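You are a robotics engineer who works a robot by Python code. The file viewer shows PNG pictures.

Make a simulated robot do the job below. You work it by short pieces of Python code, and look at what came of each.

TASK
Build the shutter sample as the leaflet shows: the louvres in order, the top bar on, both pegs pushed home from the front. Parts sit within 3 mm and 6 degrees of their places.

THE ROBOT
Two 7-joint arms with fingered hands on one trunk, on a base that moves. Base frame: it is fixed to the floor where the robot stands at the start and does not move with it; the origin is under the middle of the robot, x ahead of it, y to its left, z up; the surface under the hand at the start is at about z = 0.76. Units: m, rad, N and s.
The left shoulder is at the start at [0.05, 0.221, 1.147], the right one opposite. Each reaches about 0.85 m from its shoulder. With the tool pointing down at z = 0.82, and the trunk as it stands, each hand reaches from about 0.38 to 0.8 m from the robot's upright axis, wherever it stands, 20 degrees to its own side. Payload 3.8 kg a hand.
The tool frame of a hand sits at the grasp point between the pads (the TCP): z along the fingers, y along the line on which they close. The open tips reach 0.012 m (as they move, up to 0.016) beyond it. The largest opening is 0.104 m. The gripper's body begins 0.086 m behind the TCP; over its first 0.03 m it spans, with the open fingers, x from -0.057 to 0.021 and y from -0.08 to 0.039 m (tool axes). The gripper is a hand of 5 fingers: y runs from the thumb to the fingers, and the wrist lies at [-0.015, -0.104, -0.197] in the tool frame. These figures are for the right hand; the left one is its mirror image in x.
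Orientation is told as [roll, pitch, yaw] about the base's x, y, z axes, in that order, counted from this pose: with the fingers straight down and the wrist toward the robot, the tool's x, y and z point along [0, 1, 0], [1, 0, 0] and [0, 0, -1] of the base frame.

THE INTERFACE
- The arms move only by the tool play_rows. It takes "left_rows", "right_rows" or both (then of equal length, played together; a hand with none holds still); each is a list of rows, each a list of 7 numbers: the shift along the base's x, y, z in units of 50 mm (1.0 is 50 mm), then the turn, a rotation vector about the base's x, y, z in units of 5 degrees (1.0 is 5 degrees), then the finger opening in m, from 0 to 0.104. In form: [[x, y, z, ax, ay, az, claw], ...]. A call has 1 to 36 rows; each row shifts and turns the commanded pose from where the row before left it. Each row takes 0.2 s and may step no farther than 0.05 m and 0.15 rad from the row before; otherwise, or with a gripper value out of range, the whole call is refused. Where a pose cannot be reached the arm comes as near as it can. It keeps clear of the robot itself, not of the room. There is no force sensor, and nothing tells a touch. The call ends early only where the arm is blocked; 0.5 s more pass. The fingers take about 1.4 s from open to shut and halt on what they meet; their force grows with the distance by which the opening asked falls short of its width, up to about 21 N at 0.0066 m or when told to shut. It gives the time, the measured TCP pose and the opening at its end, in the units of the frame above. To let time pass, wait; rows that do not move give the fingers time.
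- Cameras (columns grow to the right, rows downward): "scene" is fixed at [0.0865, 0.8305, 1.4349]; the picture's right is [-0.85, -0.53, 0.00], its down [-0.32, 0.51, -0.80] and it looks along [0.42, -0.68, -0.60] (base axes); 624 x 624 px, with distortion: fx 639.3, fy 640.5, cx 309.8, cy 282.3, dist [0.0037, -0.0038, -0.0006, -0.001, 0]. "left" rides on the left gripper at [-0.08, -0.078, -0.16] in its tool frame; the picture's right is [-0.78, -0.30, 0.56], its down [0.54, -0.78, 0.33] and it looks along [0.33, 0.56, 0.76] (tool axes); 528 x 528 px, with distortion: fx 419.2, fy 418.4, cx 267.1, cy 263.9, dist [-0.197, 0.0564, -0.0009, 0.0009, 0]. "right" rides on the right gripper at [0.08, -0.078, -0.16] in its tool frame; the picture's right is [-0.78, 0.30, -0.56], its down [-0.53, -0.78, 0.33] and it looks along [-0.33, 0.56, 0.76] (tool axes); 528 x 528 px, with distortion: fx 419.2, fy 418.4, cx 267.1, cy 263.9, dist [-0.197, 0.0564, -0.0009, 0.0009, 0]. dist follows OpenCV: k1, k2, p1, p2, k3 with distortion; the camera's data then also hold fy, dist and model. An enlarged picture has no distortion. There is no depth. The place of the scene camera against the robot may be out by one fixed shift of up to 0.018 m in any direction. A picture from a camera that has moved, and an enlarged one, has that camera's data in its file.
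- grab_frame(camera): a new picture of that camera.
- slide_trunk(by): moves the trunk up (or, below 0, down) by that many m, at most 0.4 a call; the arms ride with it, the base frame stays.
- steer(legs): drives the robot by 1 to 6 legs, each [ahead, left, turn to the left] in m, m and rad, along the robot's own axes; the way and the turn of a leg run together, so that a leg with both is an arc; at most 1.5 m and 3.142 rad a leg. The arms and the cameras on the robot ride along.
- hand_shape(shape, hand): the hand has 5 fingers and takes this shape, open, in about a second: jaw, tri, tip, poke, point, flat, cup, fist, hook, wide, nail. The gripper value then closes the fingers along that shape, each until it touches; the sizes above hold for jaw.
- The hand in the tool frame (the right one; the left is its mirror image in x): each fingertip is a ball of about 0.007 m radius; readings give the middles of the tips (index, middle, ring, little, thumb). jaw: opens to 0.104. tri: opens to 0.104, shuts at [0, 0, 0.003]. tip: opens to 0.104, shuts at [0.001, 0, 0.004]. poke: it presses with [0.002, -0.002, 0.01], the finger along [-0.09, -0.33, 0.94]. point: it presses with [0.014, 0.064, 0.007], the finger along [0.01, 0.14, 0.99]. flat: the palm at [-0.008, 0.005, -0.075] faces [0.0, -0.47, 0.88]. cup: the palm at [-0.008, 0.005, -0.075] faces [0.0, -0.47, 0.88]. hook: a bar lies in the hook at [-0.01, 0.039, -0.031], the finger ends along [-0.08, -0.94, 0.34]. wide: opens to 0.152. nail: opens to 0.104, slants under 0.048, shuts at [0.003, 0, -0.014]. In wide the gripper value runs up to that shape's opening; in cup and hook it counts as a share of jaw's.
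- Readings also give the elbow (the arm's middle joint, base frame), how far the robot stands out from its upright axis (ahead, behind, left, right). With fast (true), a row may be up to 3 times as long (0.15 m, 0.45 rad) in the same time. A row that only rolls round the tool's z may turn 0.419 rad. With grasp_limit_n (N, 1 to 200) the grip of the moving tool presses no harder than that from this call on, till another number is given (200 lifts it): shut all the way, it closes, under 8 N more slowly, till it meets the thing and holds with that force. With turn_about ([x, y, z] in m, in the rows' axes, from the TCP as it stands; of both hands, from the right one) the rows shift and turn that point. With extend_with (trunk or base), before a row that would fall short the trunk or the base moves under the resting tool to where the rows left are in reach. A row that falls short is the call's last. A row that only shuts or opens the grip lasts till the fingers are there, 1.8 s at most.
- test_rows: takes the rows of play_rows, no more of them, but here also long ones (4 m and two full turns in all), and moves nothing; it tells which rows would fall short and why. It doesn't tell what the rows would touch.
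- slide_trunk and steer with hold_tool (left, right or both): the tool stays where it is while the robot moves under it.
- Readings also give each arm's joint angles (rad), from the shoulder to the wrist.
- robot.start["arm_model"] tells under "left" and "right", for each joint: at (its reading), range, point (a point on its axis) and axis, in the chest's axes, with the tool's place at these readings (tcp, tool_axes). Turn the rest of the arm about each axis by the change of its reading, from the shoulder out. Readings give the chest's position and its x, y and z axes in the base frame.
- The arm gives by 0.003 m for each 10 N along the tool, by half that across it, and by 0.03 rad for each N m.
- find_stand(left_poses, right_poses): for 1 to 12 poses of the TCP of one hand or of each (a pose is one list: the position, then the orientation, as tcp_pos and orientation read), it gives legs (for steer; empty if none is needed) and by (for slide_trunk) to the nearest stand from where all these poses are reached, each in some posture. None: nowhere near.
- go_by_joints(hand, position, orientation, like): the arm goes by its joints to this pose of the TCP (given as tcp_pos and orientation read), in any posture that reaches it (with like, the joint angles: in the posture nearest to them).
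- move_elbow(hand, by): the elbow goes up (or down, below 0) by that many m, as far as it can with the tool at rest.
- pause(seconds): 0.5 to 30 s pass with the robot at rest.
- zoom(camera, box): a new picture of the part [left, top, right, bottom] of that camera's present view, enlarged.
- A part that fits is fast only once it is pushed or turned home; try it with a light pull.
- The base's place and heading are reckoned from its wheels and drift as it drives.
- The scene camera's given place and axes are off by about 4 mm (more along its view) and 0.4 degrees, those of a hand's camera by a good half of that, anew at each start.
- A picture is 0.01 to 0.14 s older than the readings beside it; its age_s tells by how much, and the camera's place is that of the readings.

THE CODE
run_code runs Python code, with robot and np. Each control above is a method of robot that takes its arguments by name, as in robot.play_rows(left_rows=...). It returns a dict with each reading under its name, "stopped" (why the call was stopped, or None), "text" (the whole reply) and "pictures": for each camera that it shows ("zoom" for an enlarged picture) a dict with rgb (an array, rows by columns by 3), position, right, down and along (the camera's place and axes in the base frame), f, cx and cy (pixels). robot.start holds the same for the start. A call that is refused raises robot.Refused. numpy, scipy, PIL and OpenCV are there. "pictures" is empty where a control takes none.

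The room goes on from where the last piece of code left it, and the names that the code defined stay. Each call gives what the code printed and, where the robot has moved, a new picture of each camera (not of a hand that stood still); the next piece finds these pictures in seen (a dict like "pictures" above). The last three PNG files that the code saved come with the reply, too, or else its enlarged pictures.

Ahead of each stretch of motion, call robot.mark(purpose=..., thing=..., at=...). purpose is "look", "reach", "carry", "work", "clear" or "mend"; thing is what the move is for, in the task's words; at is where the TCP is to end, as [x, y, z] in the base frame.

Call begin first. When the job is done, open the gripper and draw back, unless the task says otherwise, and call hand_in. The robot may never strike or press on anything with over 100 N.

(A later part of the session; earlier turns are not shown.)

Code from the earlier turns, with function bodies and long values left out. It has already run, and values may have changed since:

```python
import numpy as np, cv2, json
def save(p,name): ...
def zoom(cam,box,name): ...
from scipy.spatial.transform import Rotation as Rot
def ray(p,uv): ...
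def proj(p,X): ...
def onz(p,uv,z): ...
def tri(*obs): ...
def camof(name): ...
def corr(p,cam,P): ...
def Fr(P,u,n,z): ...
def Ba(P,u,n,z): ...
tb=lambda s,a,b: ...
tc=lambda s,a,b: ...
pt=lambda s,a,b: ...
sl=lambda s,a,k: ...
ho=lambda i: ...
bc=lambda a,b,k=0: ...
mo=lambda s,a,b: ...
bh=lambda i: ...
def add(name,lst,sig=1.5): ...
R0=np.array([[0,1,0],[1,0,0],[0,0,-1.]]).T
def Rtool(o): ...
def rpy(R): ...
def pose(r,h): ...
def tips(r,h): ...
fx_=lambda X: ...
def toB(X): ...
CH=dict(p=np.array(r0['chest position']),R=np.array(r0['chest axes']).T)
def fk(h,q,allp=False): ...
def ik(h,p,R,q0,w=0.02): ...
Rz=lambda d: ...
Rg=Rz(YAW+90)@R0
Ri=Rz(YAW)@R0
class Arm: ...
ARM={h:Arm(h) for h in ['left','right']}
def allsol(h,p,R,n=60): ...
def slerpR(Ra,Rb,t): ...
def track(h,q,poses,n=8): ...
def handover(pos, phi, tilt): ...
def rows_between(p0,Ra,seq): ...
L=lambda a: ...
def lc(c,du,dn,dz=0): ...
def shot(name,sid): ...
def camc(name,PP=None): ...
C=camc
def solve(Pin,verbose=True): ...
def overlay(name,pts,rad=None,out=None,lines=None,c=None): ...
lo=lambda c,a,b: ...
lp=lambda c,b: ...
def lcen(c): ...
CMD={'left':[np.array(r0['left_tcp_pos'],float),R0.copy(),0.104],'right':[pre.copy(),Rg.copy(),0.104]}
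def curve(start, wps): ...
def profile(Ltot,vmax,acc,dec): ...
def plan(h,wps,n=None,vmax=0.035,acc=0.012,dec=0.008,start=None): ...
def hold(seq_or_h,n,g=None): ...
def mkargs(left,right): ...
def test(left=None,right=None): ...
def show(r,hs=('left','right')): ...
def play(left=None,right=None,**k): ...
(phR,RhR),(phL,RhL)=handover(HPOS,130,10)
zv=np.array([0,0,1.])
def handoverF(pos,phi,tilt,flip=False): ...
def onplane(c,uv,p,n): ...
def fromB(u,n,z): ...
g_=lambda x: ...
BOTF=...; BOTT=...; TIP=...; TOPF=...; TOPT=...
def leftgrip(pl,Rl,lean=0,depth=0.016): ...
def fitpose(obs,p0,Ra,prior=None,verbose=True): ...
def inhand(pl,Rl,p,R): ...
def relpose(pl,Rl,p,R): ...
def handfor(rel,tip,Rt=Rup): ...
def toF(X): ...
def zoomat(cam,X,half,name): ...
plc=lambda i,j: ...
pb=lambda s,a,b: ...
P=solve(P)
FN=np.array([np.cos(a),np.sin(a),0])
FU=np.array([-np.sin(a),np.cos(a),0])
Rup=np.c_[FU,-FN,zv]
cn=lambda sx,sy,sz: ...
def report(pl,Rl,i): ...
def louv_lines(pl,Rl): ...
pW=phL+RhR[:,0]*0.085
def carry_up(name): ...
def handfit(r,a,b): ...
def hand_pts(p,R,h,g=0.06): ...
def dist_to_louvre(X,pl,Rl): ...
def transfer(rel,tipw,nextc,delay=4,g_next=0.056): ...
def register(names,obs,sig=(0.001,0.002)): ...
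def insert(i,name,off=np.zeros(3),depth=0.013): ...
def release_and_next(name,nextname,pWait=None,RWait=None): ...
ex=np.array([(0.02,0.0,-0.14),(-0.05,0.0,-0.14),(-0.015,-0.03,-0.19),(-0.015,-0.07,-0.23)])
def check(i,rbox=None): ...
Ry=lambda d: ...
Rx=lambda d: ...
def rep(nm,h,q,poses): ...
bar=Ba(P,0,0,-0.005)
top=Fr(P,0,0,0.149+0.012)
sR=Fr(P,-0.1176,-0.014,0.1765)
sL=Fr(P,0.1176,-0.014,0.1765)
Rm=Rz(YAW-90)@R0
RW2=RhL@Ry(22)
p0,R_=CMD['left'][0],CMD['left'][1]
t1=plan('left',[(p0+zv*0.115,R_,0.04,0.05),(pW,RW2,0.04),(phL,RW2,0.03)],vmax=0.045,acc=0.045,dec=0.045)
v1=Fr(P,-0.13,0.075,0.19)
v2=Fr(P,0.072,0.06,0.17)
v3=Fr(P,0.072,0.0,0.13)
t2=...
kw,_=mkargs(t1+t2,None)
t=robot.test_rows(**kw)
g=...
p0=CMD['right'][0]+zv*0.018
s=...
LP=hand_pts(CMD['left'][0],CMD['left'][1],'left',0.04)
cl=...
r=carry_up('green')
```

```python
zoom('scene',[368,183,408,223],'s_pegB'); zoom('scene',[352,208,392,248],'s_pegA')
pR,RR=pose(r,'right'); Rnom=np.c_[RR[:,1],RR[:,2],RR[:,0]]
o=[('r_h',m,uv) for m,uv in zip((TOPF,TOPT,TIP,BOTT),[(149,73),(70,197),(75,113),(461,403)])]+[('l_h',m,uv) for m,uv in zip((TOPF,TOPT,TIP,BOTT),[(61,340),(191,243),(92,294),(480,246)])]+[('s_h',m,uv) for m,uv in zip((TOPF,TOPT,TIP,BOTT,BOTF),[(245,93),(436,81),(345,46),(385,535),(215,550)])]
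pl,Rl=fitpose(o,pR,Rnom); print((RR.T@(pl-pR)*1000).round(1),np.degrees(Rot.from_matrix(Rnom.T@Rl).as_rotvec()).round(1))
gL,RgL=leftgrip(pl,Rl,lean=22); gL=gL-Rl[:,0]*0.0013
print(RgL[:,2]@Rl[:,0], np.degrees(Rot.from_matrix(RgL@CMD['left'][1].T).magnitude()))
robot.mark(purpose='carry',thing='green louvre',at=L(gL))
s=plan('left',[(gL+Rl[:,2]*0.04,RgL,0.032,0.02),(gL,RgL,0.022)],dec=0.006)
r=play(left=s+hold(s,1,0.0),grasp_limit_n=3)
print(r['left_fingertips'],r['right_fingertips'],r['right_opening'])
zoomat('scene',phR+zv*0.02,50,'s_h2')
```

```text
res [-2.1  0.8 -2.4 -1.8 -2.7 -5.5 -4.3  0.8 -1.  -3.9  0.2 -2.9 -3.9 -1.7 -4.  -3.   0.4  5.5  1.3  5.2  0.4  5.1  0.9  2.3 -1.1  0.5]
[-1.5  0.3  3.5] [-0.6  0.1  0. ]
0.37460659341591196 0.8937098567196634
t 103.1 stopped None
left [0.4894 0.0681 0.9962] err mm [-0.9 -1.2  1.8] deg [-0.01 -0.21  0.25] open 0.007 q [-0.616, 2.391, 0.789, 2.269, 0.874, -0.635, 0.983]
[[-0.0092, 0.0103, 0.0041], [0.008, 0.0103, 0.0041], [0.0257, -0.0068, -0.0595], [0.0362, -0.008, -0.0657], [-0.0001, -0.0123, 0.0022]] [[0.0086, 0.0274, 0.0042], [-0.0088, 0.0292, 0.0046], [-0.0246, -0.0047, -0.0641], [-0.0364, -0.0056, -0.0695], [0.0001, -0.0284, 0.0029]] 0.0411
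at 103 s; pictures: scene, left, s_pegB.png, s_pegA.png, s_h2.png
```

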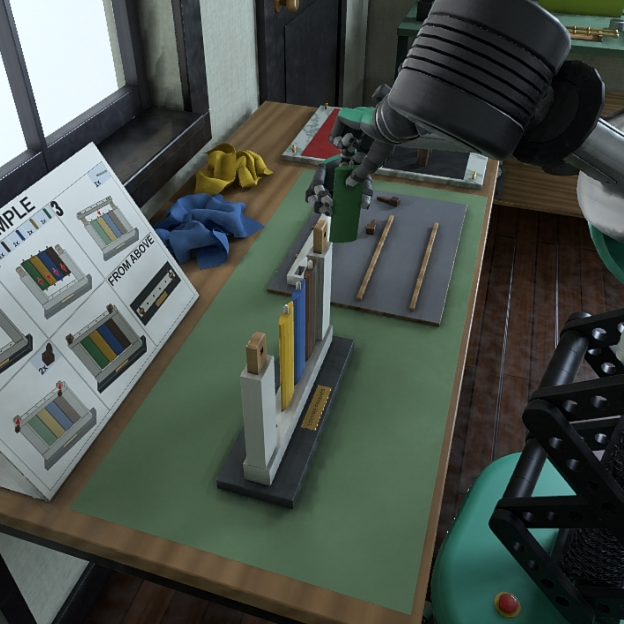

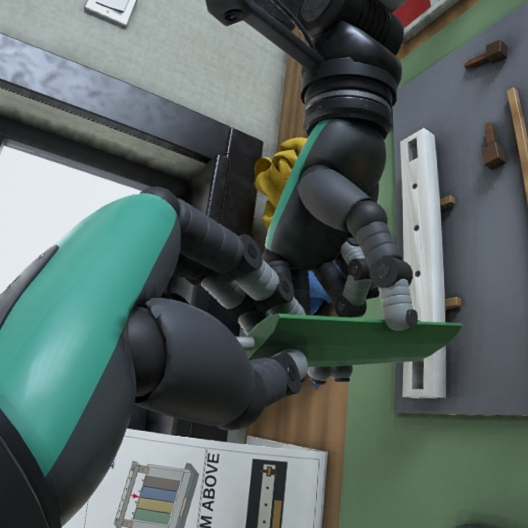

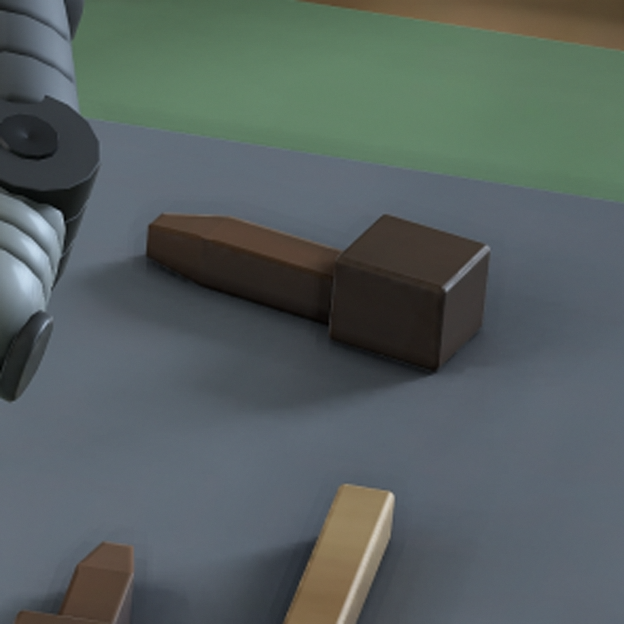

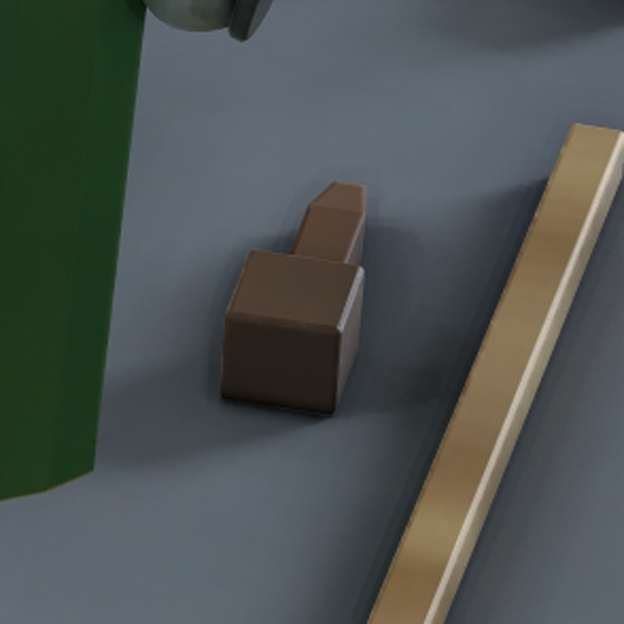

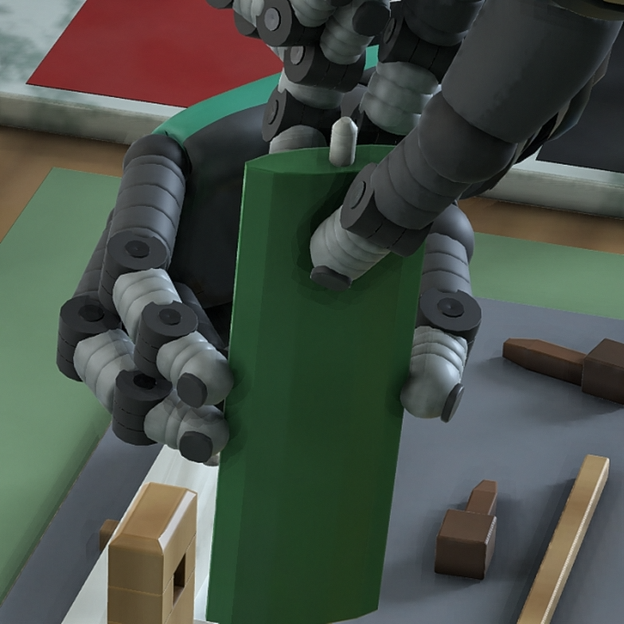

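```python
zt=0.7688
for n,nm,uv,z in [('s_pegB','head top far-tip side',(385,214),zt+0.014),('s_pegB','head top far-back',(490,244),zt+0.014),('s_pegB','head top near-back',(442,289),zt+0.014),('s_pegB','head top near-tip side',(334,260),zt+0.014),('s_pegB','head bot near-back',(437,372),zt),('s_pegB','head bot near-tip',(330,340),zt),
  ('s_pegB','tip top near',(148,226),zt+0.007),('s_pegB','tip top far',(164,213),zt+0.007),('s_pegB','tip bot near',(147,255),zt+0.002),
  ('s_pegA','top tipside L',(249,251),zt+0.014),('s_pegA','top tipside R',(364,265),zt+0.014),('s_pegA','top back L',(224,316),zt+0.014),('s_pegA','top back R',(340,332),zt+0.014),('s_pegA','bot back L',(221,400),zt),('s_pegA','bot back R',(334,415),zt),('s_pegA','tip L',(334,181),zt+0.007),('s_pegA','tip R',(366,185),zt+0.007)]:
    X=onz(C(n),uv,z); print(n,nm,X,toB(X).round(1))
pegA=np.array([0.5465,-0.130,0.781]); pegB=np.array([0.5225,-0.258,0.781])
def best(nm,h,p,R,n=25):
    s=[q for q in allsol(h,p,R,n) if q[5]<0.3]; print(nm,h,[(q.round(1).tolist(),round(float(ARM[h].margin(q)),2)) for q in s[:2]])
for lean in [0,-20]:
    best('pegA lean %d'%lean,'left',pegA,Ri@Ry(lean)); best('L tenon 105 lean %d'%lean,'left',sL,Rg@Ry(lean))
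for lean in [0,15,30]:
    best('pegB lean %d'%lean,'left',pegB,Rm@Ry(lean)); best('L tenon -75 lean %d'%lean,'left',sL,Rm@Ry(lean))
pz=lambda p,R:L(p)+L(rpy(R))
for nm,kw in [('left pegB',dict(left_poses=[pz(pegB,Rm),pz(sL,Rm),pz(sL-FN*0.05,Rm)])),
              ('right all',dict(right_poses=[pz(pegB,Rg),pz(pegA,Ri),pz(sL,Rg),pz(sR,Rg),pz(bar,Ri),pz(top,Ri)])),
              ('right bar',dict(right_poses=[pz(bar,Ri@Ry(25)),pz(top,Ri@Ry(25)),pz(top+zv*0.06,Ri@Ry(25))]))]:
    print(nm,robot.find_stand(**kw)['text'])
```

```text
s_pegB head top far-tip side [ 0.56   -0.2605  0.7828] [-207.5  -98.5  782.8]
s_pegB head top far-back [ 0.5435 -0.2609  0.7828] [-203.7 -114.6  782.8]
s_pegB head top near-back [ 0.5436 -0.2455  0.7828] [-188.9 -110.5  782.8]
s_pegB head top near-tip side [ 0.5602 -0.2445  0.7828] [-192.2  -94.2  782.8]
s_pegB head bot near-back [ 0.5435 -0.2464  0.7688] [-189.7 -110.9  768.8]
s_pegB head bot near-tip [ 0.5604 -0.2461  0.7688] [-193.8  -94.5  768.8]
s_pegB tip top near [ 0.5923 -0.2499  0.7758] [-205.6  -64.6  775.8]
s_pegB tip top far [ 0.5921 -0.2546  0.7758] [-210.1  -66.   775.8]
s_pegB tip bot near [ 0.5923 -0.2504  0.7708] [-206.   -64.7  770.8]
s_pegA top tipside L [ 0.5538 -0.1359  0.7828] [-85.5 -72.8 782.8]
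s_pegA top tipside R [ 0.5392 -0.1412  0.7828] [-86.9 -88.3 782.8]
s_pegA top back L [ 0.5489 -0.1196  0.7828] [-68.6 -73.3 782.8]
s_pegA top back R [ 0.5341 -0.1245  0.7828] [-69.5 -88.9 782.8]
s_pegA bot back L [ 0.5491 -0.1209  0.7688] [-69.8 -73.5 768.8]
s_pegA bot back R [ 0.5346 -0.1259  0.7688] [-70.9 -88.8 768.8]
s_pegA tip L [ 0.5574 -0.1686  0.7758] [-118.1  -77.6  775.8]
s_pegA tip R [ 0.5532 -0.1701  0.7758] [-118.4  -82.   775.8]
pegA lean 0 left [([1.7, -0.2, -2.1, 1.1, 1.1, -1.2, 1.8], 0.19), ([0.9, -0.2, -1.0, 1.1, -0.1, -1.5, 1.2], 0.15)]
L tenon 105 lean 0 left [([-0.1, 2.4, -0.0, 2.1, 1.7, -1.4, 2.4], 0.17), ([0.8, -0.3, 0.5, 2.1, -1.4, -1.9, 0.5], 0.09)]
pegA lean -20 left [([1.3, 0.1, -1.6, 1.4, 0.4, -1.2, 1.9], 0.52), ([1.6, 0.0, -2.0, 1.4, 0.7, -1.0, 2.2], 0.44)]
L tenon 105 lean -20 left []
pegB lean 0 left []
L tenon -75 lean 0 left [([2.1, 1.7, -1.8, 1.7, 2.2, -1.5, -1.3], 0.48), ([-0.7, 1.4, 1.0, 1.7, 2.1, -1.6, -1.2], 0.44)]
pegB lean 15 left [([1.3, -0.3, -1.6, 0.9, 1.1, -0.7, -0.2], 0.14), ([1.5, -0.3, -1.8, 0.9, 1.3, -0.6, -0.1], 0.12)]
L tenon -75 lean 15 left [([-0.0, 1.0, 0.7, 1.9, 1.7, -1.8, -1.2], 0.25), ([-1.1, 1.3, 1.4, 1.9, 2.1, -1.3, -1.4], 0.06)]
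pegB lean 30 left [([1.2, -0.2, -1.5, 1.0, 0.5, -0.8, -0.0], 0.16), ([1.0, -0.3, -1.2, 1.0, 0.3, -0.9, -0.2], 0.12)]
L tenon -75 lean 30 left [([1.2, 2.1, -1.2, 2.1, 2.4, -0.9, -1.8], 0.44), ([2.4, -0.1, 1.9, 2.1, -1.6, -1.7, 3.0], 0.03)]
left pegB legs: [[0.075, -0.075, 0.0]]
by: 0.0
right all legs: [[0.0, 0.075, 0.0], [0.0, 0.0, 0.524]]
by: -0.1
right bar legs: [[0.0, 0.0, 0.262]]
by: -0.1
at 103 s; pictures: scene
```

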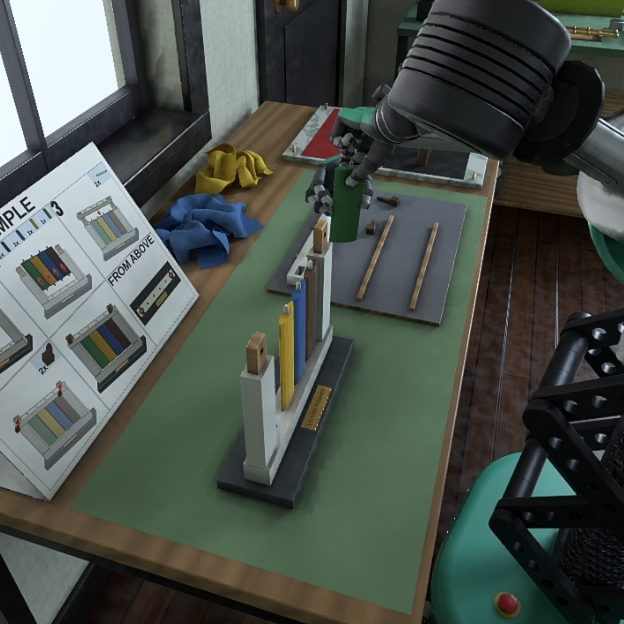

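```python
def testlong(h,poses,g=0.0):
    seq=[(p,R,g) for p,R in poses]
    t=robot.test_rows(**{h+'_rows':rows_between(CMD[h][0],CMD[h][1],seq)}); return t['text'].split('\n')[0][:420]
G=[(Fr(P,-0.13,0.075,0.19),slerpR(RgL,Ri@Ry(22),0.65)),(Fr(P,0.072,0.05,0.165),Ri@Ry(22)),(Fr(P,0.072,0,0.15),Ri@Ry(22)),(Fr(P,0.072,0,0.128),Ri@Ry(22)),(Fr(P,0.06,0,0.24),Ri@Ry(15))]
for lean in [0,-8,-15]:
    Rb=Ri@Ry(lean)
    B=[(np.array([0.57,0.08,1.02]),Rb),(bar+zv*0.08,Rb),(bar,Rb),(bar+zv*0.08,Rb),(np.array([0.55,0.12,1.04]),Rb),(top+zv*0.07,Rb),(top,Rb),(top+zv*0.08,Rb)]
    print(lean,testlong('left',G+B))
Rb=Ri@Ry(-8)
B=[(np.array([0.57,0.08,1.02]),Rb),(bar+zv*0.08,Rb),(bar,Rb),(bar+zv*0.08,Rb),(np.array([0.55,0.12,1.04]),Rb),(top+zv*0.07,Rb),(top,Rb),(top+zv*0.08,Rb)]
pegA=np.array([0.544,-0.131,0.780]); pegB=np.array([0.5518,-0.2535,0.780])
for lean in [0,-10]:
    Pg=[(np.array([0.55,0.05,1.02]),Ri@Ry(lean)),(pegA+zv*0.08,Ri@Ry(lean)),(pegA,Ri@Ry(lean)),(pegA+zv*0.1,Ri@Ry(lean)),(np.array([0.5,0.15,1.08]),Rz(30)@Ri@Ry(lean)),(sL-FN*0.06+zv*0.08,Rg@Ry(lean)),(sL-FN*0.05,Rg@Ry(lean)),(sL,Rg@Ry(lean))]
    print('left pegA',lean,testlong('left',G+B+Pg))
for lean in [15,25]:
    Pg=[(np.array([0.55,0.05,1.02]),Rz(-90)@R0@Ry(lean)),(pegB+zv*0.06,Rz(-90)@R0@Ry(lean)),(pegB,Rz(-90)@R0@Ry(lean)),(pegB+zv*0.1,Rz(-90)@R0@Ry(lean)),(np.array([0.5,0.15,1.08]),Rm@Ry(lean)),(sL-FN*0.05,Rm@Ry(lean)),(sL,Rm@Ry(lean))]
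    print('left pegB',lean,testlong('left',G+B+Pg))
print('right pegA',testlong('right',[(pegA+zv*0.12,Rz(50)@Ri),(pegA+zv*0.04,Ri),(pegA,Ri),(pegA+zv*0.15,Rz(45)@Ri),(sR-FN*0.06,Rg),(sR,Rg)],0.03))
print('right pegB',testlong('right',[(pegB+zv*0.12,Rg),(pegB,Rz(89)@R0),(pegB+zv*0.15,Rg),(sR-FN*0.06,Rg),(sR,Rg)],0.03))
```

```text
0 left hand would fall short: row 7, 8, 9, 10 (row 7: joint 1, 2 at its end (1 is at the shoulder); short by 0.194 m and 0.0 rad; another posture of the arm reaches the last pose; with extend_with the robot looks for a place from which the rows are in reach)
-8 left hand would fall short: row 7, 8, 9, 10 (row 7: joint 1, 2 at its end (1 is at the shoulder); short by 0.152 m and 0.0 rad; another posture of the arm reaches the last pose; with extend_with the robot looks for a place from which the rows are in reach)
-15 left hand would fall short: row 7, 8, 9, 10 (row 7: joint 1, 2 at its end (1 is at the shoulder); short by 0.121 m and 0.0 rad; another posture of the arm reaches the last pose; with extend_with the robot looks for a place from which the rows are in reach)
left pegA 0 left hand would fall short: row 7, 8, 9, 10, 14, 15, 16, 17, 18 (row 7: joint 1, 2 at its end (1 is at the shoulder); short by 0.152 m and 0.0 rad; another posture of the arm reaches the last pose; with extend_with the robot looks for a place from which the rows are in reach)
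left pegA -10 left hand would fall short: row 7, 8, 9, 10, 15, 16, 17, 18 (row 7: joint 1, 2 at its end (1 is at the shoulder); short by 0.152 m and 0.0 rad; another posture of the arm reaches the last pose; with extend_with the robot looks for a place from which the rows are in reach)
left pegB 15 left hand would fall short: row 7, 8, 9, 10, 15, 16, 17, 18 (row 7: joint 1, 2 at its end (1 is at the shoulder); short by 0.152 m and 0.0 rad; another posture of the arm reaches the last pose; with extend_with the robot looks for a place from which the rows are in reach)
left pegB 25 left hand would fall short: row 7, 8, 9, 10, 15, 16, 17, 18 (row 7: joint 1, 2 at its end (1 is at the shoulder); short by 0.152 m and 0.0 rad; another posture of the arm reaches the last pose; with extend_with the robot looks for a place from which the rows are in reach)
right pegA right hand would fall short: row 5, 6 (row 5: the arm would meet the other arm; short by 0.063 m and 0.14 rad; another posture of the arm reaches the last pose; with extend_with the robot looks for a place from which the rows are in reach)
right pegB right hand would fall short: row 4, 5 (row 4: the arm would meet the other arm; short by 0.06 m and 0.0 rad; another posture of the arm reaches the last pose; with extend_with the robot looks for a place from which the rows are in reach)
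at 103 s; pictures: scene
```

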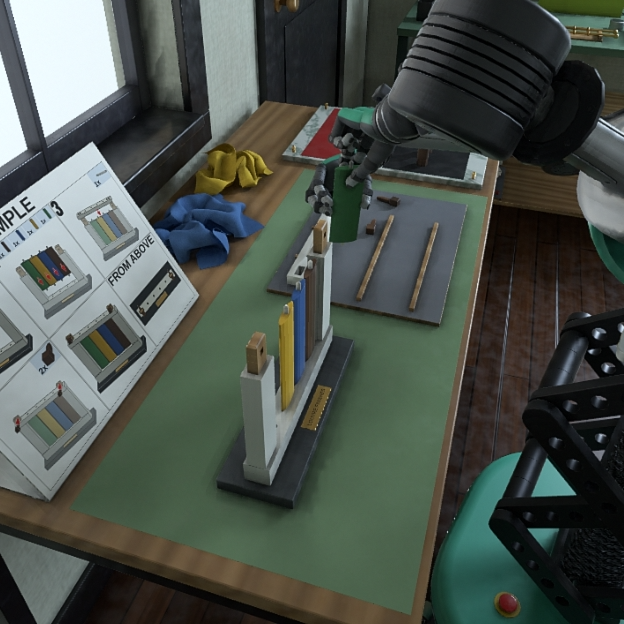

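```python
CH0=dict(p=np.array(r['chest position']),R=np.array(r['chest axes']).T)
qr=np.array(r['right_joint angles'])
def setstand(x,y,th):
    CH['R']=Rz(th)@CH0['R']; CH['p']=Rz(th)@CH0['p']+[x,y,0]
seeds={'yaw15':[1.1,0.3,-1.0,1.5,0.6,-1.3,0.8],'yaw105':[1.2,0.3,-1.0,1.3,1.6,-1.4,-0.7]}
tg=[('barplace',top,Ri,'yaw15'),('barover',top+zv*0.06,Ri,'yaw15'),('Lten',sL,Rg,'yaw105'),('Rten',sR,Rg,'yaw105'),('pegA',pegA,Ri,'yaw15'),('pegB',pegB,Rz(89)@R0,'yaw105')]
for th in [15,30,40]:
    for s_ in [0.05,0.10,0.15,0.2]:
        setstand(*(FU*s_)[:2],th); out=[]
        for nm,p,R,sd in tg:
            q,e=ARM['right'].ik(p,R,seeds[sd],it=80); out.append(f"{nm} q2 {q[1]:.2f} q4 {q[3]:.2f} q6 {q[5]:.1f} m{ARM['right'].margin(q):.2f}"+('' if e<1e-3 else ' FAIL'))
        print(th,s_,' | '.join(out))
setstand(0,0,0)
```

```text
15 0.05 barplace q2 -0.12 q4 1.50 q6 -1.8 m0.18 | barover q2 -0.16 q4 1.47 q6 -1.9 m0.11 | Lten q2 -0.33 q4 0.83 q6 -1.3 m0.07 | Rten q2 0.41 q4 1.62 q6 -1.4 m0.58 | pegA q2 1.28 q4 1.97 q6 -0.9 m0.54 | pegB q2 1.19 q4 1.22 q6 -1.3 m0.71
15 0.1 barplace q2 0.03 q4 1.68 q6 -1.9 m0.15 | barover q2 -0.01 q4 1.64 q6 -1.9 m0.07 | Lten q2 -0.13 q4 1.10 q6 -1.3 m0.27 | Rten q2 0.54 q4 1.69 q6 -1.5 m0.55 | pegA q2 1.37 q4 1.90 q6 -0.7 m0.61 | pegB q2 1.14 q4 1.00 q6 -1.4 m0.59
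15 0.15 barplace q2 0.18 q4 1.82 q6 -1.9 m0.14 | barover q2 0.14 q4 1.79 q6 -2.0 m0.05 | Lten q2 0.03 q4 1.29 q6 -1.3 m0.43 | Rten q2 0.66 q4 1.73 q6 -1.5 m0.52 | pegA q2 1.44 q4 1.81 q6 -0.6 m0.71 | pegB q2 1.04 q4 0.66 q6 -1.6 m0.45
15 0.2 barplace q2 0.33 q4 1.95 q6 -1.9 m0.15 | barover q2 0.29 q4 1.91 q6 -2.0 m0.05 | Lten q2 0.18 q4 1.44 q6 -1.4 m0.58 | Rten q2 0.77 q4 1.74 q6 -1.5 m0.49 | pegA q2 1.48 q4 1.69 q6 -0.5 m0.83 | pegB q2 1.00 q4 0.49 q6 -1.6 m0.40 FAIL
30 0.05 barplace q2 0.18 q4 1.76 q6 -2.0 m0.04 | barover q2 0.27 q4 1.72 q6 -1.9 m0.10 | Lten q2 0.10 q4 1.26 q6 -1.3 m0.50 | Rten q2 0.80 q4 1.89 q6 -1.4 m0.62 | pegA q2 1.80 q4 2.13 q6 -0.6 m0.38 | pegB q2 1.71 q4 1.38 q6 -1.0 m0.17
30 0.1 barplace q2 0.46 q4 1.92 q6 -1.8 m0.18 | barover q2 0.43 q4 1.89 q6 -1.9 m0.10 | Lten q2 0.26 q4 1.45 q6 -1.3 m0.66 | Rten q2 0.95 q4 1.95 q6 -1.4 m0.57 | pegA q2 1.87 q4 2.05 q6 -0.4 m0.47 | pegB q2 1.09 q4 1.17 q6 -1.5 m0.49
30 0.15 barplace q2 0.49 q4 2.06 q6 -2.0 m0.03 | barover q2 0.60 q4 2.03 q6 -1.9 m0.11 | Lten q2 0.41 q4 1.61 q6 -1.4 m0.66 | Rten q2 1.10 q4 1.98 q6 -1.4 m0.54 | pegA q2 1.90 q4 1.94 q6 -0.3 m0.58 | pegB q2 1.33 q4 0.88 q6 -1.5 m0.56
30 0.2 barplace q2 0.66 q4 2.18 q6 -1.9 m0.06 | barover q2 0.79 q4 2.14 q6 -1.8 m0.16 | Lten q2 0.55 q4 1.74 q6 -1.4 m0.64 | Rten q2 1.27 q4 1.98 q6 -1.3 m0.53 | pegA q2 1.92 q4 1.81 q6 -0.1 m0.65 | pegB q2 1.18 q4 0.19 q6 -1.7 m0.16 FAIL
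40 0.05 barplace q2 0.52 q4 1.92 q6 -1.9 m0.09 | barover q2 0.56 q4 1.89 q6 -1.8 m0.21 | Lten q2 0.36 q4 1.49 q6 -1.3 m0.70 | Rten q2 1.12 q4 2.05 q6 -1.3 m0.46 | pegA q2 2.01 q4 2.20 q6 -0.5 m0.32 | pegB q2 1.23 q4 0.57 q6 -1.6 m0.36 FAIL
40 0.1 barplace q2 0.69 q4 2.08 q6 -1.9 m0.10 | barover q2 0.73 q4 2.04 q6 -1.8 m0.21 | Lten q2 0.51 q4 1.65 q6 -1.3 m0.68 | Rten q2 1.31 q4 2.10 q6 -1.2 m0.42 | pegA q2 2.06 q4 2.10 q6 -0.3 m0.42 | pegB q2 1.25 q4 0.41 q6 -1.7 m0.32 FAIL
40 0.15 barplace q2 0.89 q4 2.21 q6 -1.8 m0.17 | barover q2 0.86 q4 2.18 q6 -1.9 m0.09 | Lten q2 0.67 q4 1.79 q6 -1.3 m0.66 | Rten q2 1.54 q4 2.11 q6 -1.1 m0.40 | pegA q2 2.10 q4 1.98 q6 -0.2 m0.47 | pegB q2 1.10 q4 0.90 q6 -1.6 m0.44
40 0.2 barplace q2 0.42 q4 1.50 q6 -1.2 m0.17 FAIL | barover q2 1.07 q4 2.29 q6 -1.8 m0.16 | Lten q2 0.82 q4 1.91 q6 -1.3 m0.60 | Rten q2 1.76 q4 2.11 q6 -1.1 m0.41 | pegA q2 1.48 q4 1.15 q6 -0.6 m1.09 FAIL | pegB q2 1.26 q4 0.19 q6 -1.7 m0.16 FAIL
at 103 s; pictures: none, as the robot has not moved
```

```python
rel=relpose(pl,Rl,gL,RgL)
Rbar=Rz(np.degrees(P['byaw']))@R0@Ry(15)
bpre=Ba(P,0,0,0.035)
sl_,sr_,pI=transfer(rel,ho(3)(P)+FN*0.026+zv*0.012,[(bpre+zv*0.09+[0,-0.02,0],slerpR(RhR,Rbar,0.7),0.06,0.08),(bpre,Rbar,0.052)])
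kw,_=mkargs(sl_,sr_); t=robot.test_rows(**kw); print(len(sl_),len(sr_),t['text'][:400])
print([round(hand_pts(p,R,'right')[:,2].min(),3) for p,R,g in sr_])
```

```text
right-louvre clearance [25, 25, 27, 37, 54, 76, 94, 110, 124, 142, 162, 187, 218, 252, 285, 316, 347, 376, 404, 425, 423, 414, 407, 405]
hand-hand [65, 64, 62, 63, 69, 84, 98, 111, 130, 151, 175, 202, 230, 259, 285, 294, 302, 310, 317, 319, 317, 312, 308, 307]
[-125.2   68.1  189.3] [-152.1   65.8   58.3] [-144.1   58.4  205.9]
[-98.2  71.1 187.7] [-124.1   69.5   56.5] [-117.9   63.2  204.2]
[-71.   70.6 185.3] [-96.3  69.4  54. ] [-91.3  64.1 201.8]
[-44.   68.7 182.6] [-68.6  67.7  51.2] [-64.7  63.3 199. ]
[-16.9  66.7 180. ] [-40.9  66.   48.4] [-38.   62.5 196.3]
[ 10.2  64.7 177.3] [-13.1  64.3  45.5] [-11.2  61.8 193.5]
[ 36.7  62.6 174.6] [14.1 62.4 42.8] [ 15.2  61.  190.8]
[ 57.3  56.9 170.7] [35.2 56.8 38.7] [ 35.7  56.2 186.7]
[ 68.3  45.6 164.9] [46.5 45.6 32.9] [ 46.6  45.5 180.9]
[ 70.9  34.9 159.9] [49.1 34.9 27.9] [ 49.2  34.9 175.9]
[ 70.6  28.2 157. ] [48.9 28.2 25. ] [ 48.9  28.2 173. ]
[ 70.4  26.  156. ] [48.7 26.  24. ] [ 48.7  26.  172. ]
24 24 every row is in reach
left fingertips at the last pose, as now bent (base frame): [[0.445, 0.394, 0.959], [0.44, 0.409, 0.966], [0.426, 0.397, 1.032], [0.423, 0.405, 1.041], [0.421, 0.396, 0.964]]
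right fingertips at the last pose, as now bent (base frame): [[0.627, -0.019, 0.828], [0.632, -0.035, 0.823], [0.607, -0.076, 0.885], [0.609, -0.087, 0.887], [0.574, -0.042, 0.827]]
[np.float64(0.901), np.float64(0.902), np.float64(0.904), np.float64(0.907), np.float64(0.911), np.float64(0.915), np.float64(0.918), np.float64(0.919), np.float64(0.921), np.float64(0.922), np.float64(0.924), np.float64(0.921), np.float64(0.918), np.float64(0.914), np.float64(0.909), np.float64(0.901), np.float64(0.892), np.float64(0.881), np.float64(0.868), np.float64(0.854), np.float64(0.841), np.float64(0.831), np.float64(0.825), np.float64(0.824)]
at 103 s; pictures: scene
```

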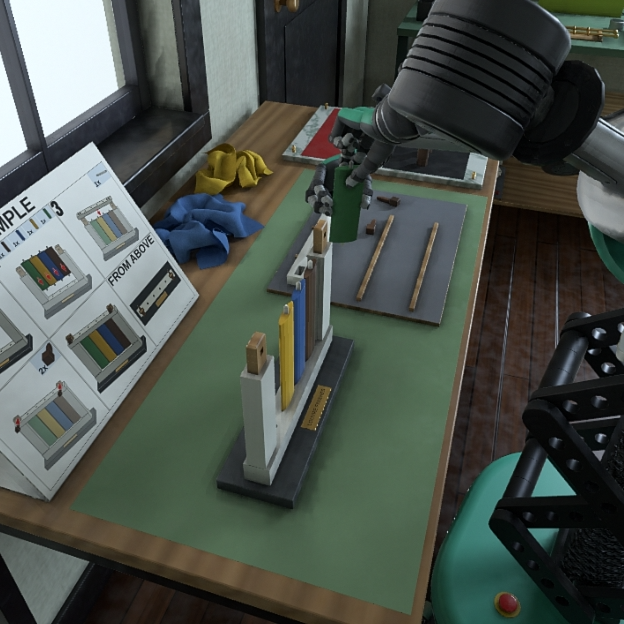

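```python
robot.mark(purpose='carry',thing='green louvre',at=L(pI))
r=play(sl_,sr_,grasp_limit_n=7); print(r['left_fingertips'])
zoomat('scene',ho(3)(P)+zv*0.09+FN*0.02,75,'s_i')
zoomat('scene',ho(3)(P)+zv*0.165+FN*0.026,32,'s_i3')
zoom('left',[235,240,505,510],'l_i')
```

```text
t 109.3 stopped None
left [0.4333 0.398  0.9668] err mm [ 0.1 -0.1  2. ] deg [-0.18  0.25 -0.08] open 0.0046 q [-0.063, 1.663, 0.204, 2.288, 0.904, -1.447, 0.932]
right [ 0.6022 -0.0348  0.8299] err mm [-0.2 -0.1  0.2] deg [-0.13  0.32 -0.04] open 0.0514 q [1.199, 0.565, -1.234, 1.494, 0.932, -0.922, 0.754]
[[-0.0092, 0.0103, 0.0041], [0.0084, 0.0091, 0.0041], [0.025, -0.0049, -0.0656], [0.0363, -0.0043, -0.0688], [0.0, -0.0107, 0.0023]]
at 109 s; pictures: scene, right, left, s_i.png, s_i3.png, l_i.png
```

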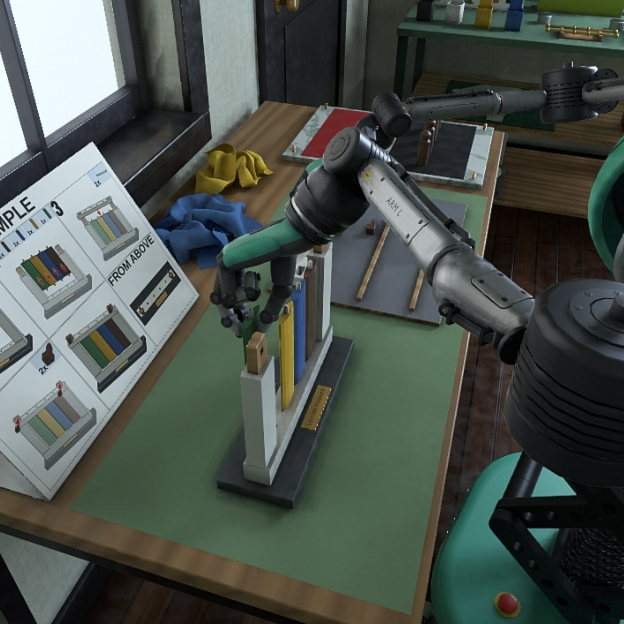

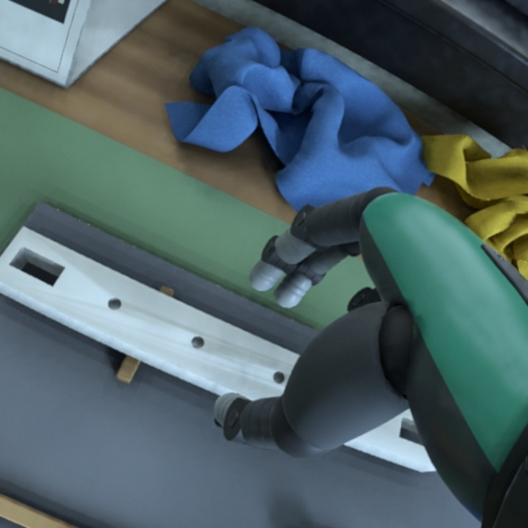

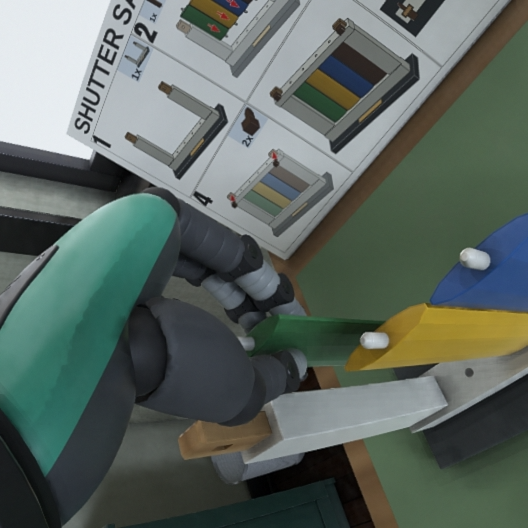

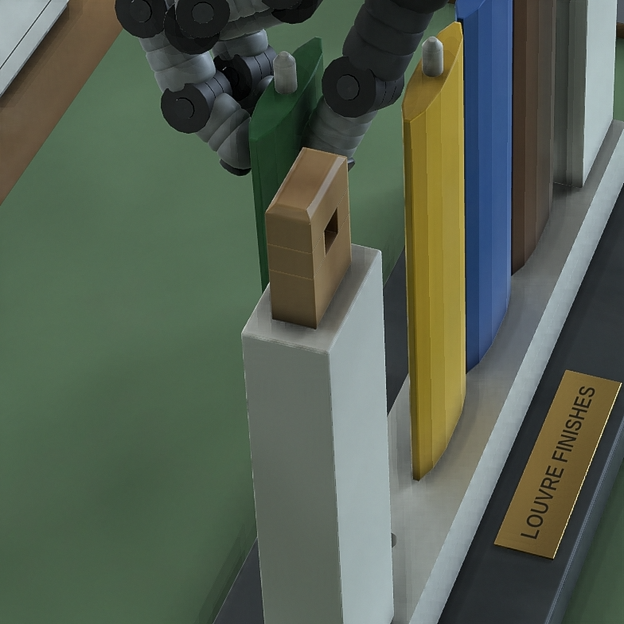

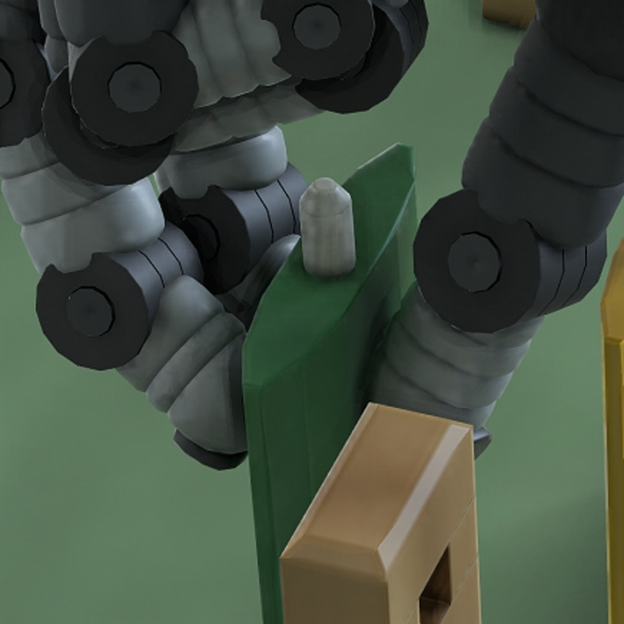

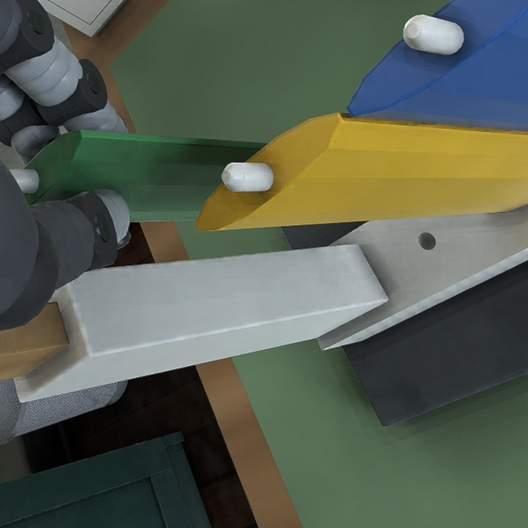

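```python
zoom('left',[232,290,322,380],'l_i4')
zoom('left',[300,290,400,390],'l_i3')
zoom('left',[405,345,505,445],'l_i5')
```

```text
at 109 s; pictures: l_i4.png, l_i3.png, l_i5.png
```

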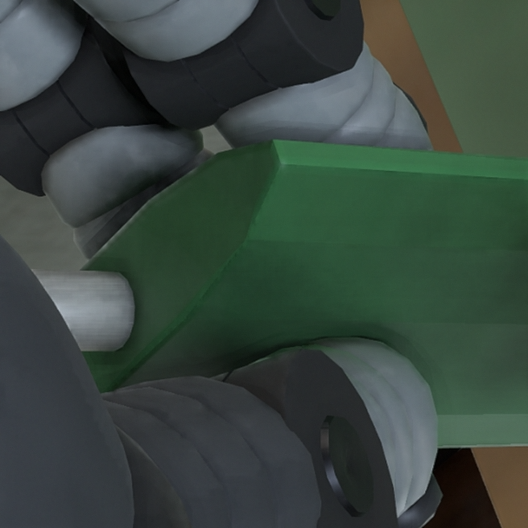

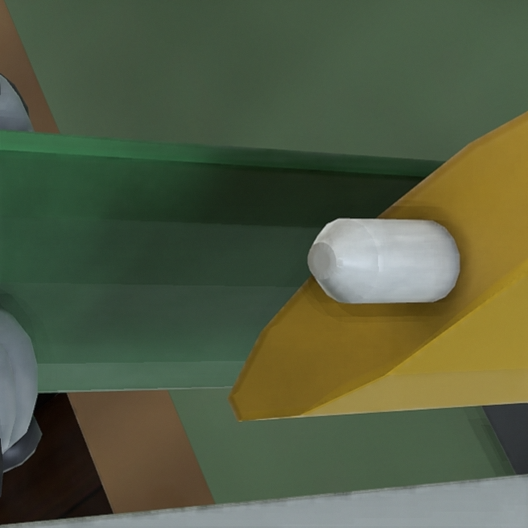

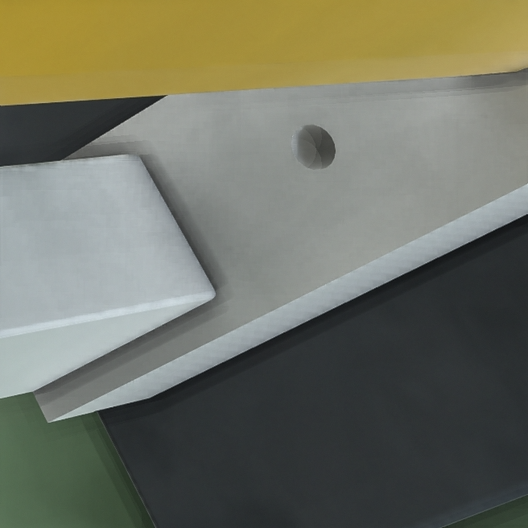

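```python
register(['l_i','l_i3','l_i4','l_i5'],[('l_i5',ho(3),(314,146.5)),('l_i5',pb(1,-1,-1),(215,296)),('l_i5',pb(1,-1,1),(138,155)),('l_i',pt(1,-1,-1),(90,355)),('l_i',pt(1,1,-1),(21,402)),('l_i',tb(1,-1,-1),(68,345))])
print('yellow tip',proj(C('l_i3'),ho(2)(P)+zv*0.160),'blue',proj(C('l_i'),ho(1)(P)+zv*0.160))
print('yellow tip tri',toF(tri((C('l_i3'),(322,259)),(C('s_i'),(432.5,39)))[0]))
ln=lambda sx,sy:(cn(sx,sy,1),cn(sx,sy,-1))
o=[('s_i3',cn(1,-1,1),(244,383)),('s_i3',cn(1,1,1),(262,386)),('s_i3',cn(-1,-1,1),(398,144)),('s_i3',cn(-1,1,1),(413,148)),('s_i3',TIP,(325,185)),('s_i3',ln(1,-1),(262,620)),('s_i',ln(1,-1),(262,290)),
('l_i4',cn(-1,-1,1),(274,140)),('l_i4',cn(-1,1,1),(281,163)),('l_i4',(-0.0165,0.0037,0.074),(248,238)),('l_i3',ln(-1,-1),(60,133)),('l_i3',ln(-1,-1),(440,162)),('l_i3',ln(1,1),(50,392)),('l_i3',ln(1,1),(230,387))]
pl3,Rl3=fitpose(o,ho(3)(P)+zv*0.098+FN*0.026,Rup); report(pl3,Rl3,3)
for n in ['l_i','s_i']: overlay(n,[ho(i)(P) for i in range(4)],lines=louv_lines(pl3,Rl3)+[(pl3+Rl3@a,pl3+Rl3@b) for a,b in (ln(1,-1),ln(-1,-1))])
```

```text
register [-0.6 -0.1 -1.   0.3 -0.9 -1.5] res [-1.4  0.9  2.1 -0.6 -0.6 -0.8 -0.5  1.  -1.9  1.1  1.8 -1.3]
yellow tip [[313.0067 259.7352]] blue [[410.2072  30.0636]]
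yellow tip tri [ 23.5  -0.2 159.5]
res [-3.6  1.6 -0.7  3.3 -0.9 -1.4  4.1 -1.1  0.2 -4.2 -2.2 -1.7  0.5 -5.3  4.   2.6 -3.4  5.4  2.8  3.8 -2.8 -3.3]
tip-hole (u,n,z) [-0.2 22.9 12. ] top-hole [ -2.3  25.3 184. ] rot about (u,n,z) [ 0.8   0.71 -1.19]
at 109 s; pictures: l_i_o.png, s_i_o.png
```

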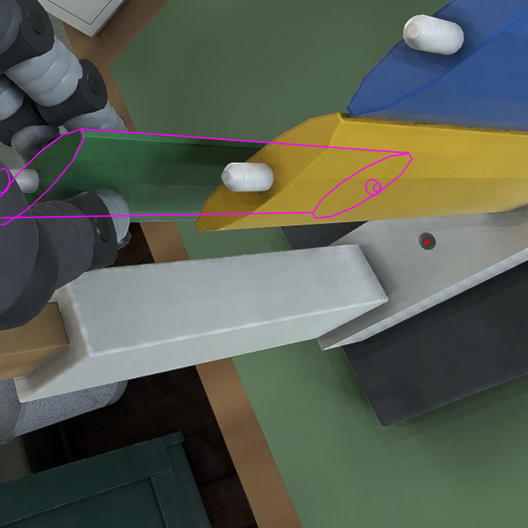

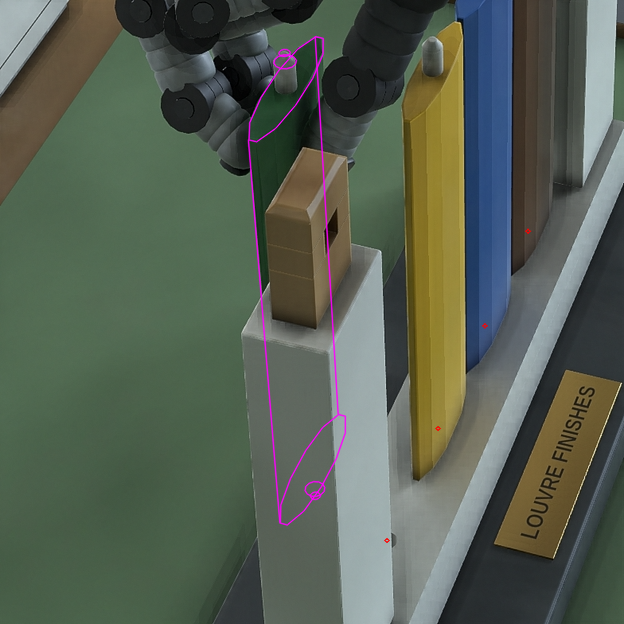

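```python
rel=relpose(pl3,Rl3,CMD['left'][0],CMD['left'][1])
pI,RI=handfor(rel,ho(3)(P)+zv*0.008+FU*0.0008)
robot.mark(purpose='carry',thing='green louvre',at=L(pI))
s=plan('left',[(pI+FN*0.017+zv*0.002,RI,0.0,0.003),(pI,RI,0.0)],vmax=0.006,acc=0.004,dec=0.003)
r=play(left=s); print(r['left_fingertips'])
zoomat('scene',ho(3)(P)+zv*0.02,32,'s_i')
zoomat('scene',ho(3)(P)+zv*0.16,32,'s_i3')
zoom('left',[235,240,505,510],'l_i')
```

```text
t 110.7 stopped None
left [0.4081 0.3949 0.962 ] err mm [-0.3  0.4  1.1] deg [-0.03  0.4  -0.1 ] open 0.0046 q [-0.079, 1.361, 0.295, 2.384, 0.742, -1.651, 0.798]
[[-0.0092, 0.0103, 0.0041], [0.0084, 0.0091, 0.0041], [0.025, -0.0049, -0.0656], [0.0363, -0.0043, -0.0688], [0.0, -0.0107, 0.0023]]
at 111 s; pictures: scene, left, s_i.png, s_i3.png, l_i.png
```

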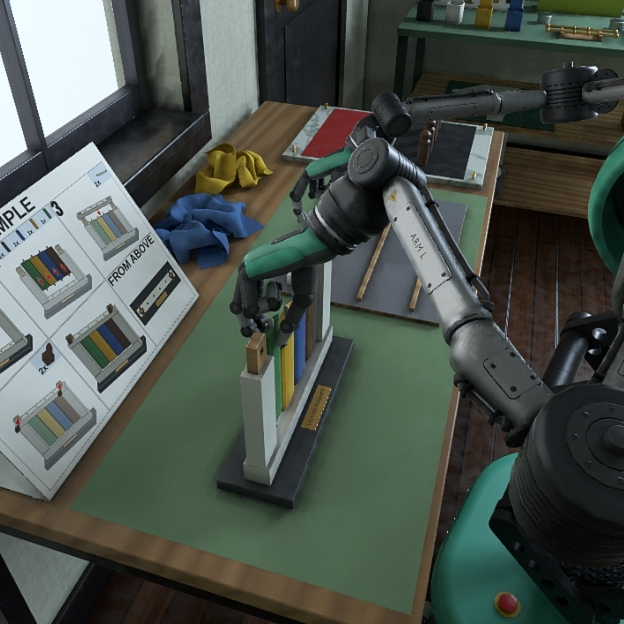

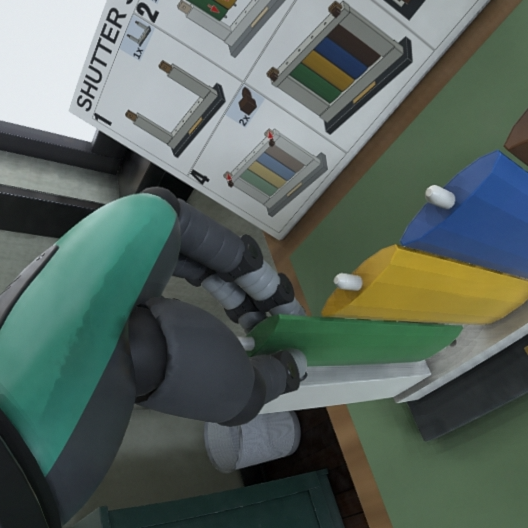

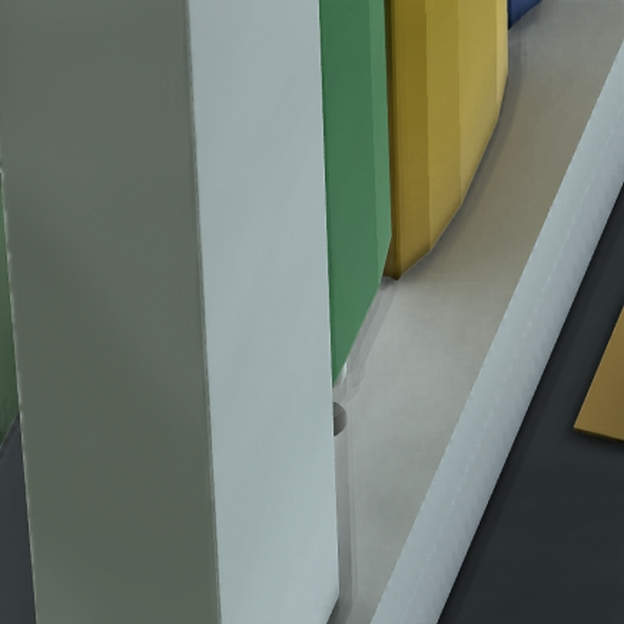

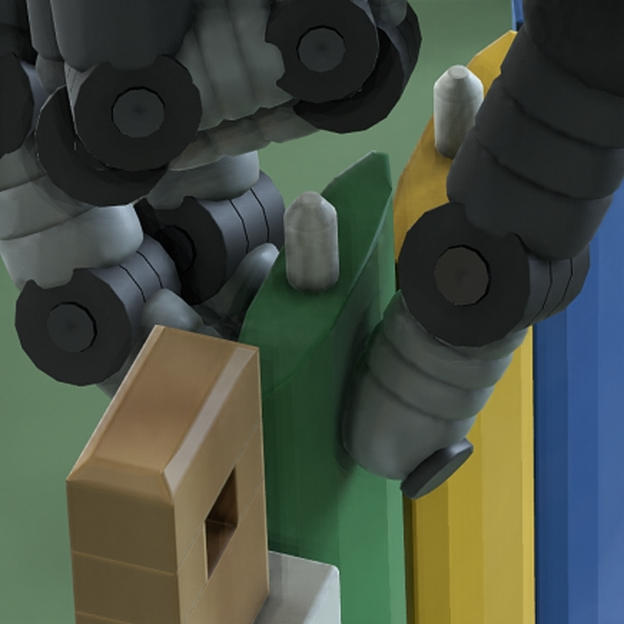

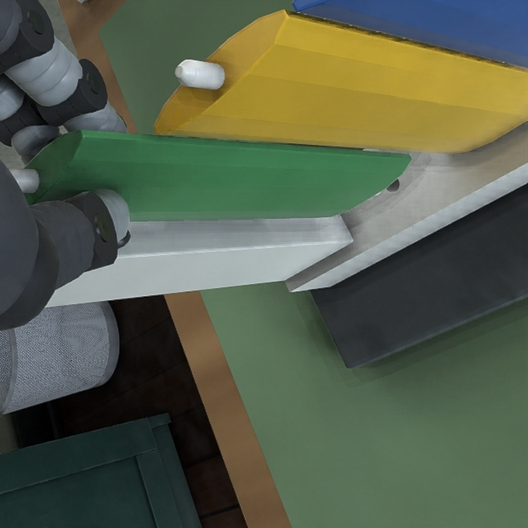

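```python
zoom('left',[388,312,476,400],'l_i3')
zoom('left',[232,290,322,380],'l_i4')
```

```text
at 111 s; pictures: l_i3.png, l_i4.png
```

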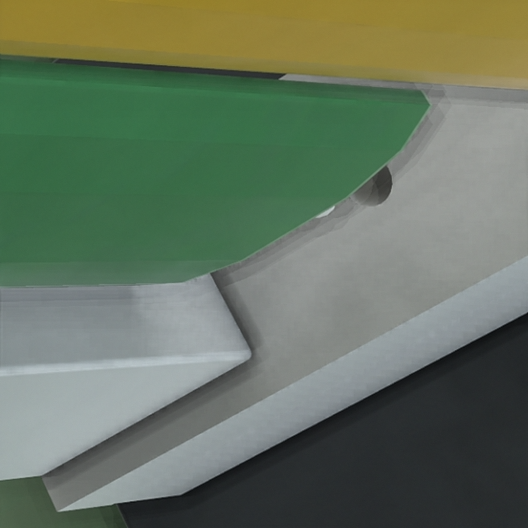

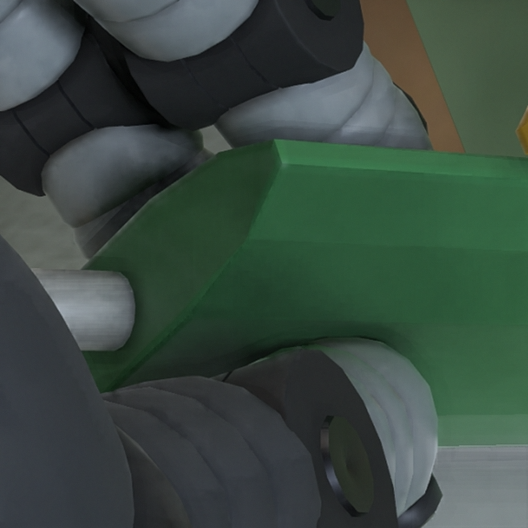

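```python
register(['l_i','l_i3','l_i4'],[('l_i3',ho(3),(371,184)),('l_i3',pb(1,-1,-1),(252,356)),('l_i3',pb(1,1,-1),(43,475)),('l_i',Fr(P,0.0235,-0.0002,0.1596),(180,72))])
o=[('s_i3',cn(-1,-1,1),(372,151)),('s_i3',cn(-1,1,1),(388,154)),('s_i3',TIP,(310,198)),('s_i',(-0.0165,0.0037,-0.074),(391,238)),('s_i',((-0.008,0.005,-0.074),(0.008,0.005,-0.074)),(350,346)),
('l_i4',cn(-1,-1,1),(274,140)),('l_i4',cn(-1,1,1),(281,163)),('l_i3',cn(-1,-1,-1),(424,91)),('l_i3',cn(-1,1,-1),(431,105)),('l_i3',(-0.0165,0.0037,-0.074),(401,151)),('l_i3',(0.0165,0.0037,-0.074),(187,281)),('l_i3',(0.008,0.005,-0.074),(243,261)),('l_i3',ln(-1,-1),(100,64))]
pl3,Rl3=fitpose(o,ho(3)(P)+zv*0.094,Rup); report(pl3,Rl3,3)
for n in ['l_i3','s_i','s_i3']: overlay(n,[ho(i)(P) for i in range(4)],lines=louv_lines(pl3,Rl3))
```

```text
register [-0.  -0.2 -1.4 -2.7 -0.9 -2. ] res [-2.1 -2.1  3.1  1.1 -1.2  1.2  0.3  0. ]
res [-2.8 -0.7  1.7  0.5 -1.3 -2.3 -1.8  0.5  1.2 -1.5 -3.1  2.   4.8 -1.7 -3.6  3.1  1.4 -1.2  1.8 -0.   1.   1.  -0.9  0. ]
tip-hole (u,n,z) [ 1.7 -0.8  8.1] top-hole [  1.7   0.1 180.1] rot about (u,n,z) [ 0.3  -0.01  0.25]
at 111 s; pictures: l_i3_o.png, s_i_o.png, s_i3_o.png
```

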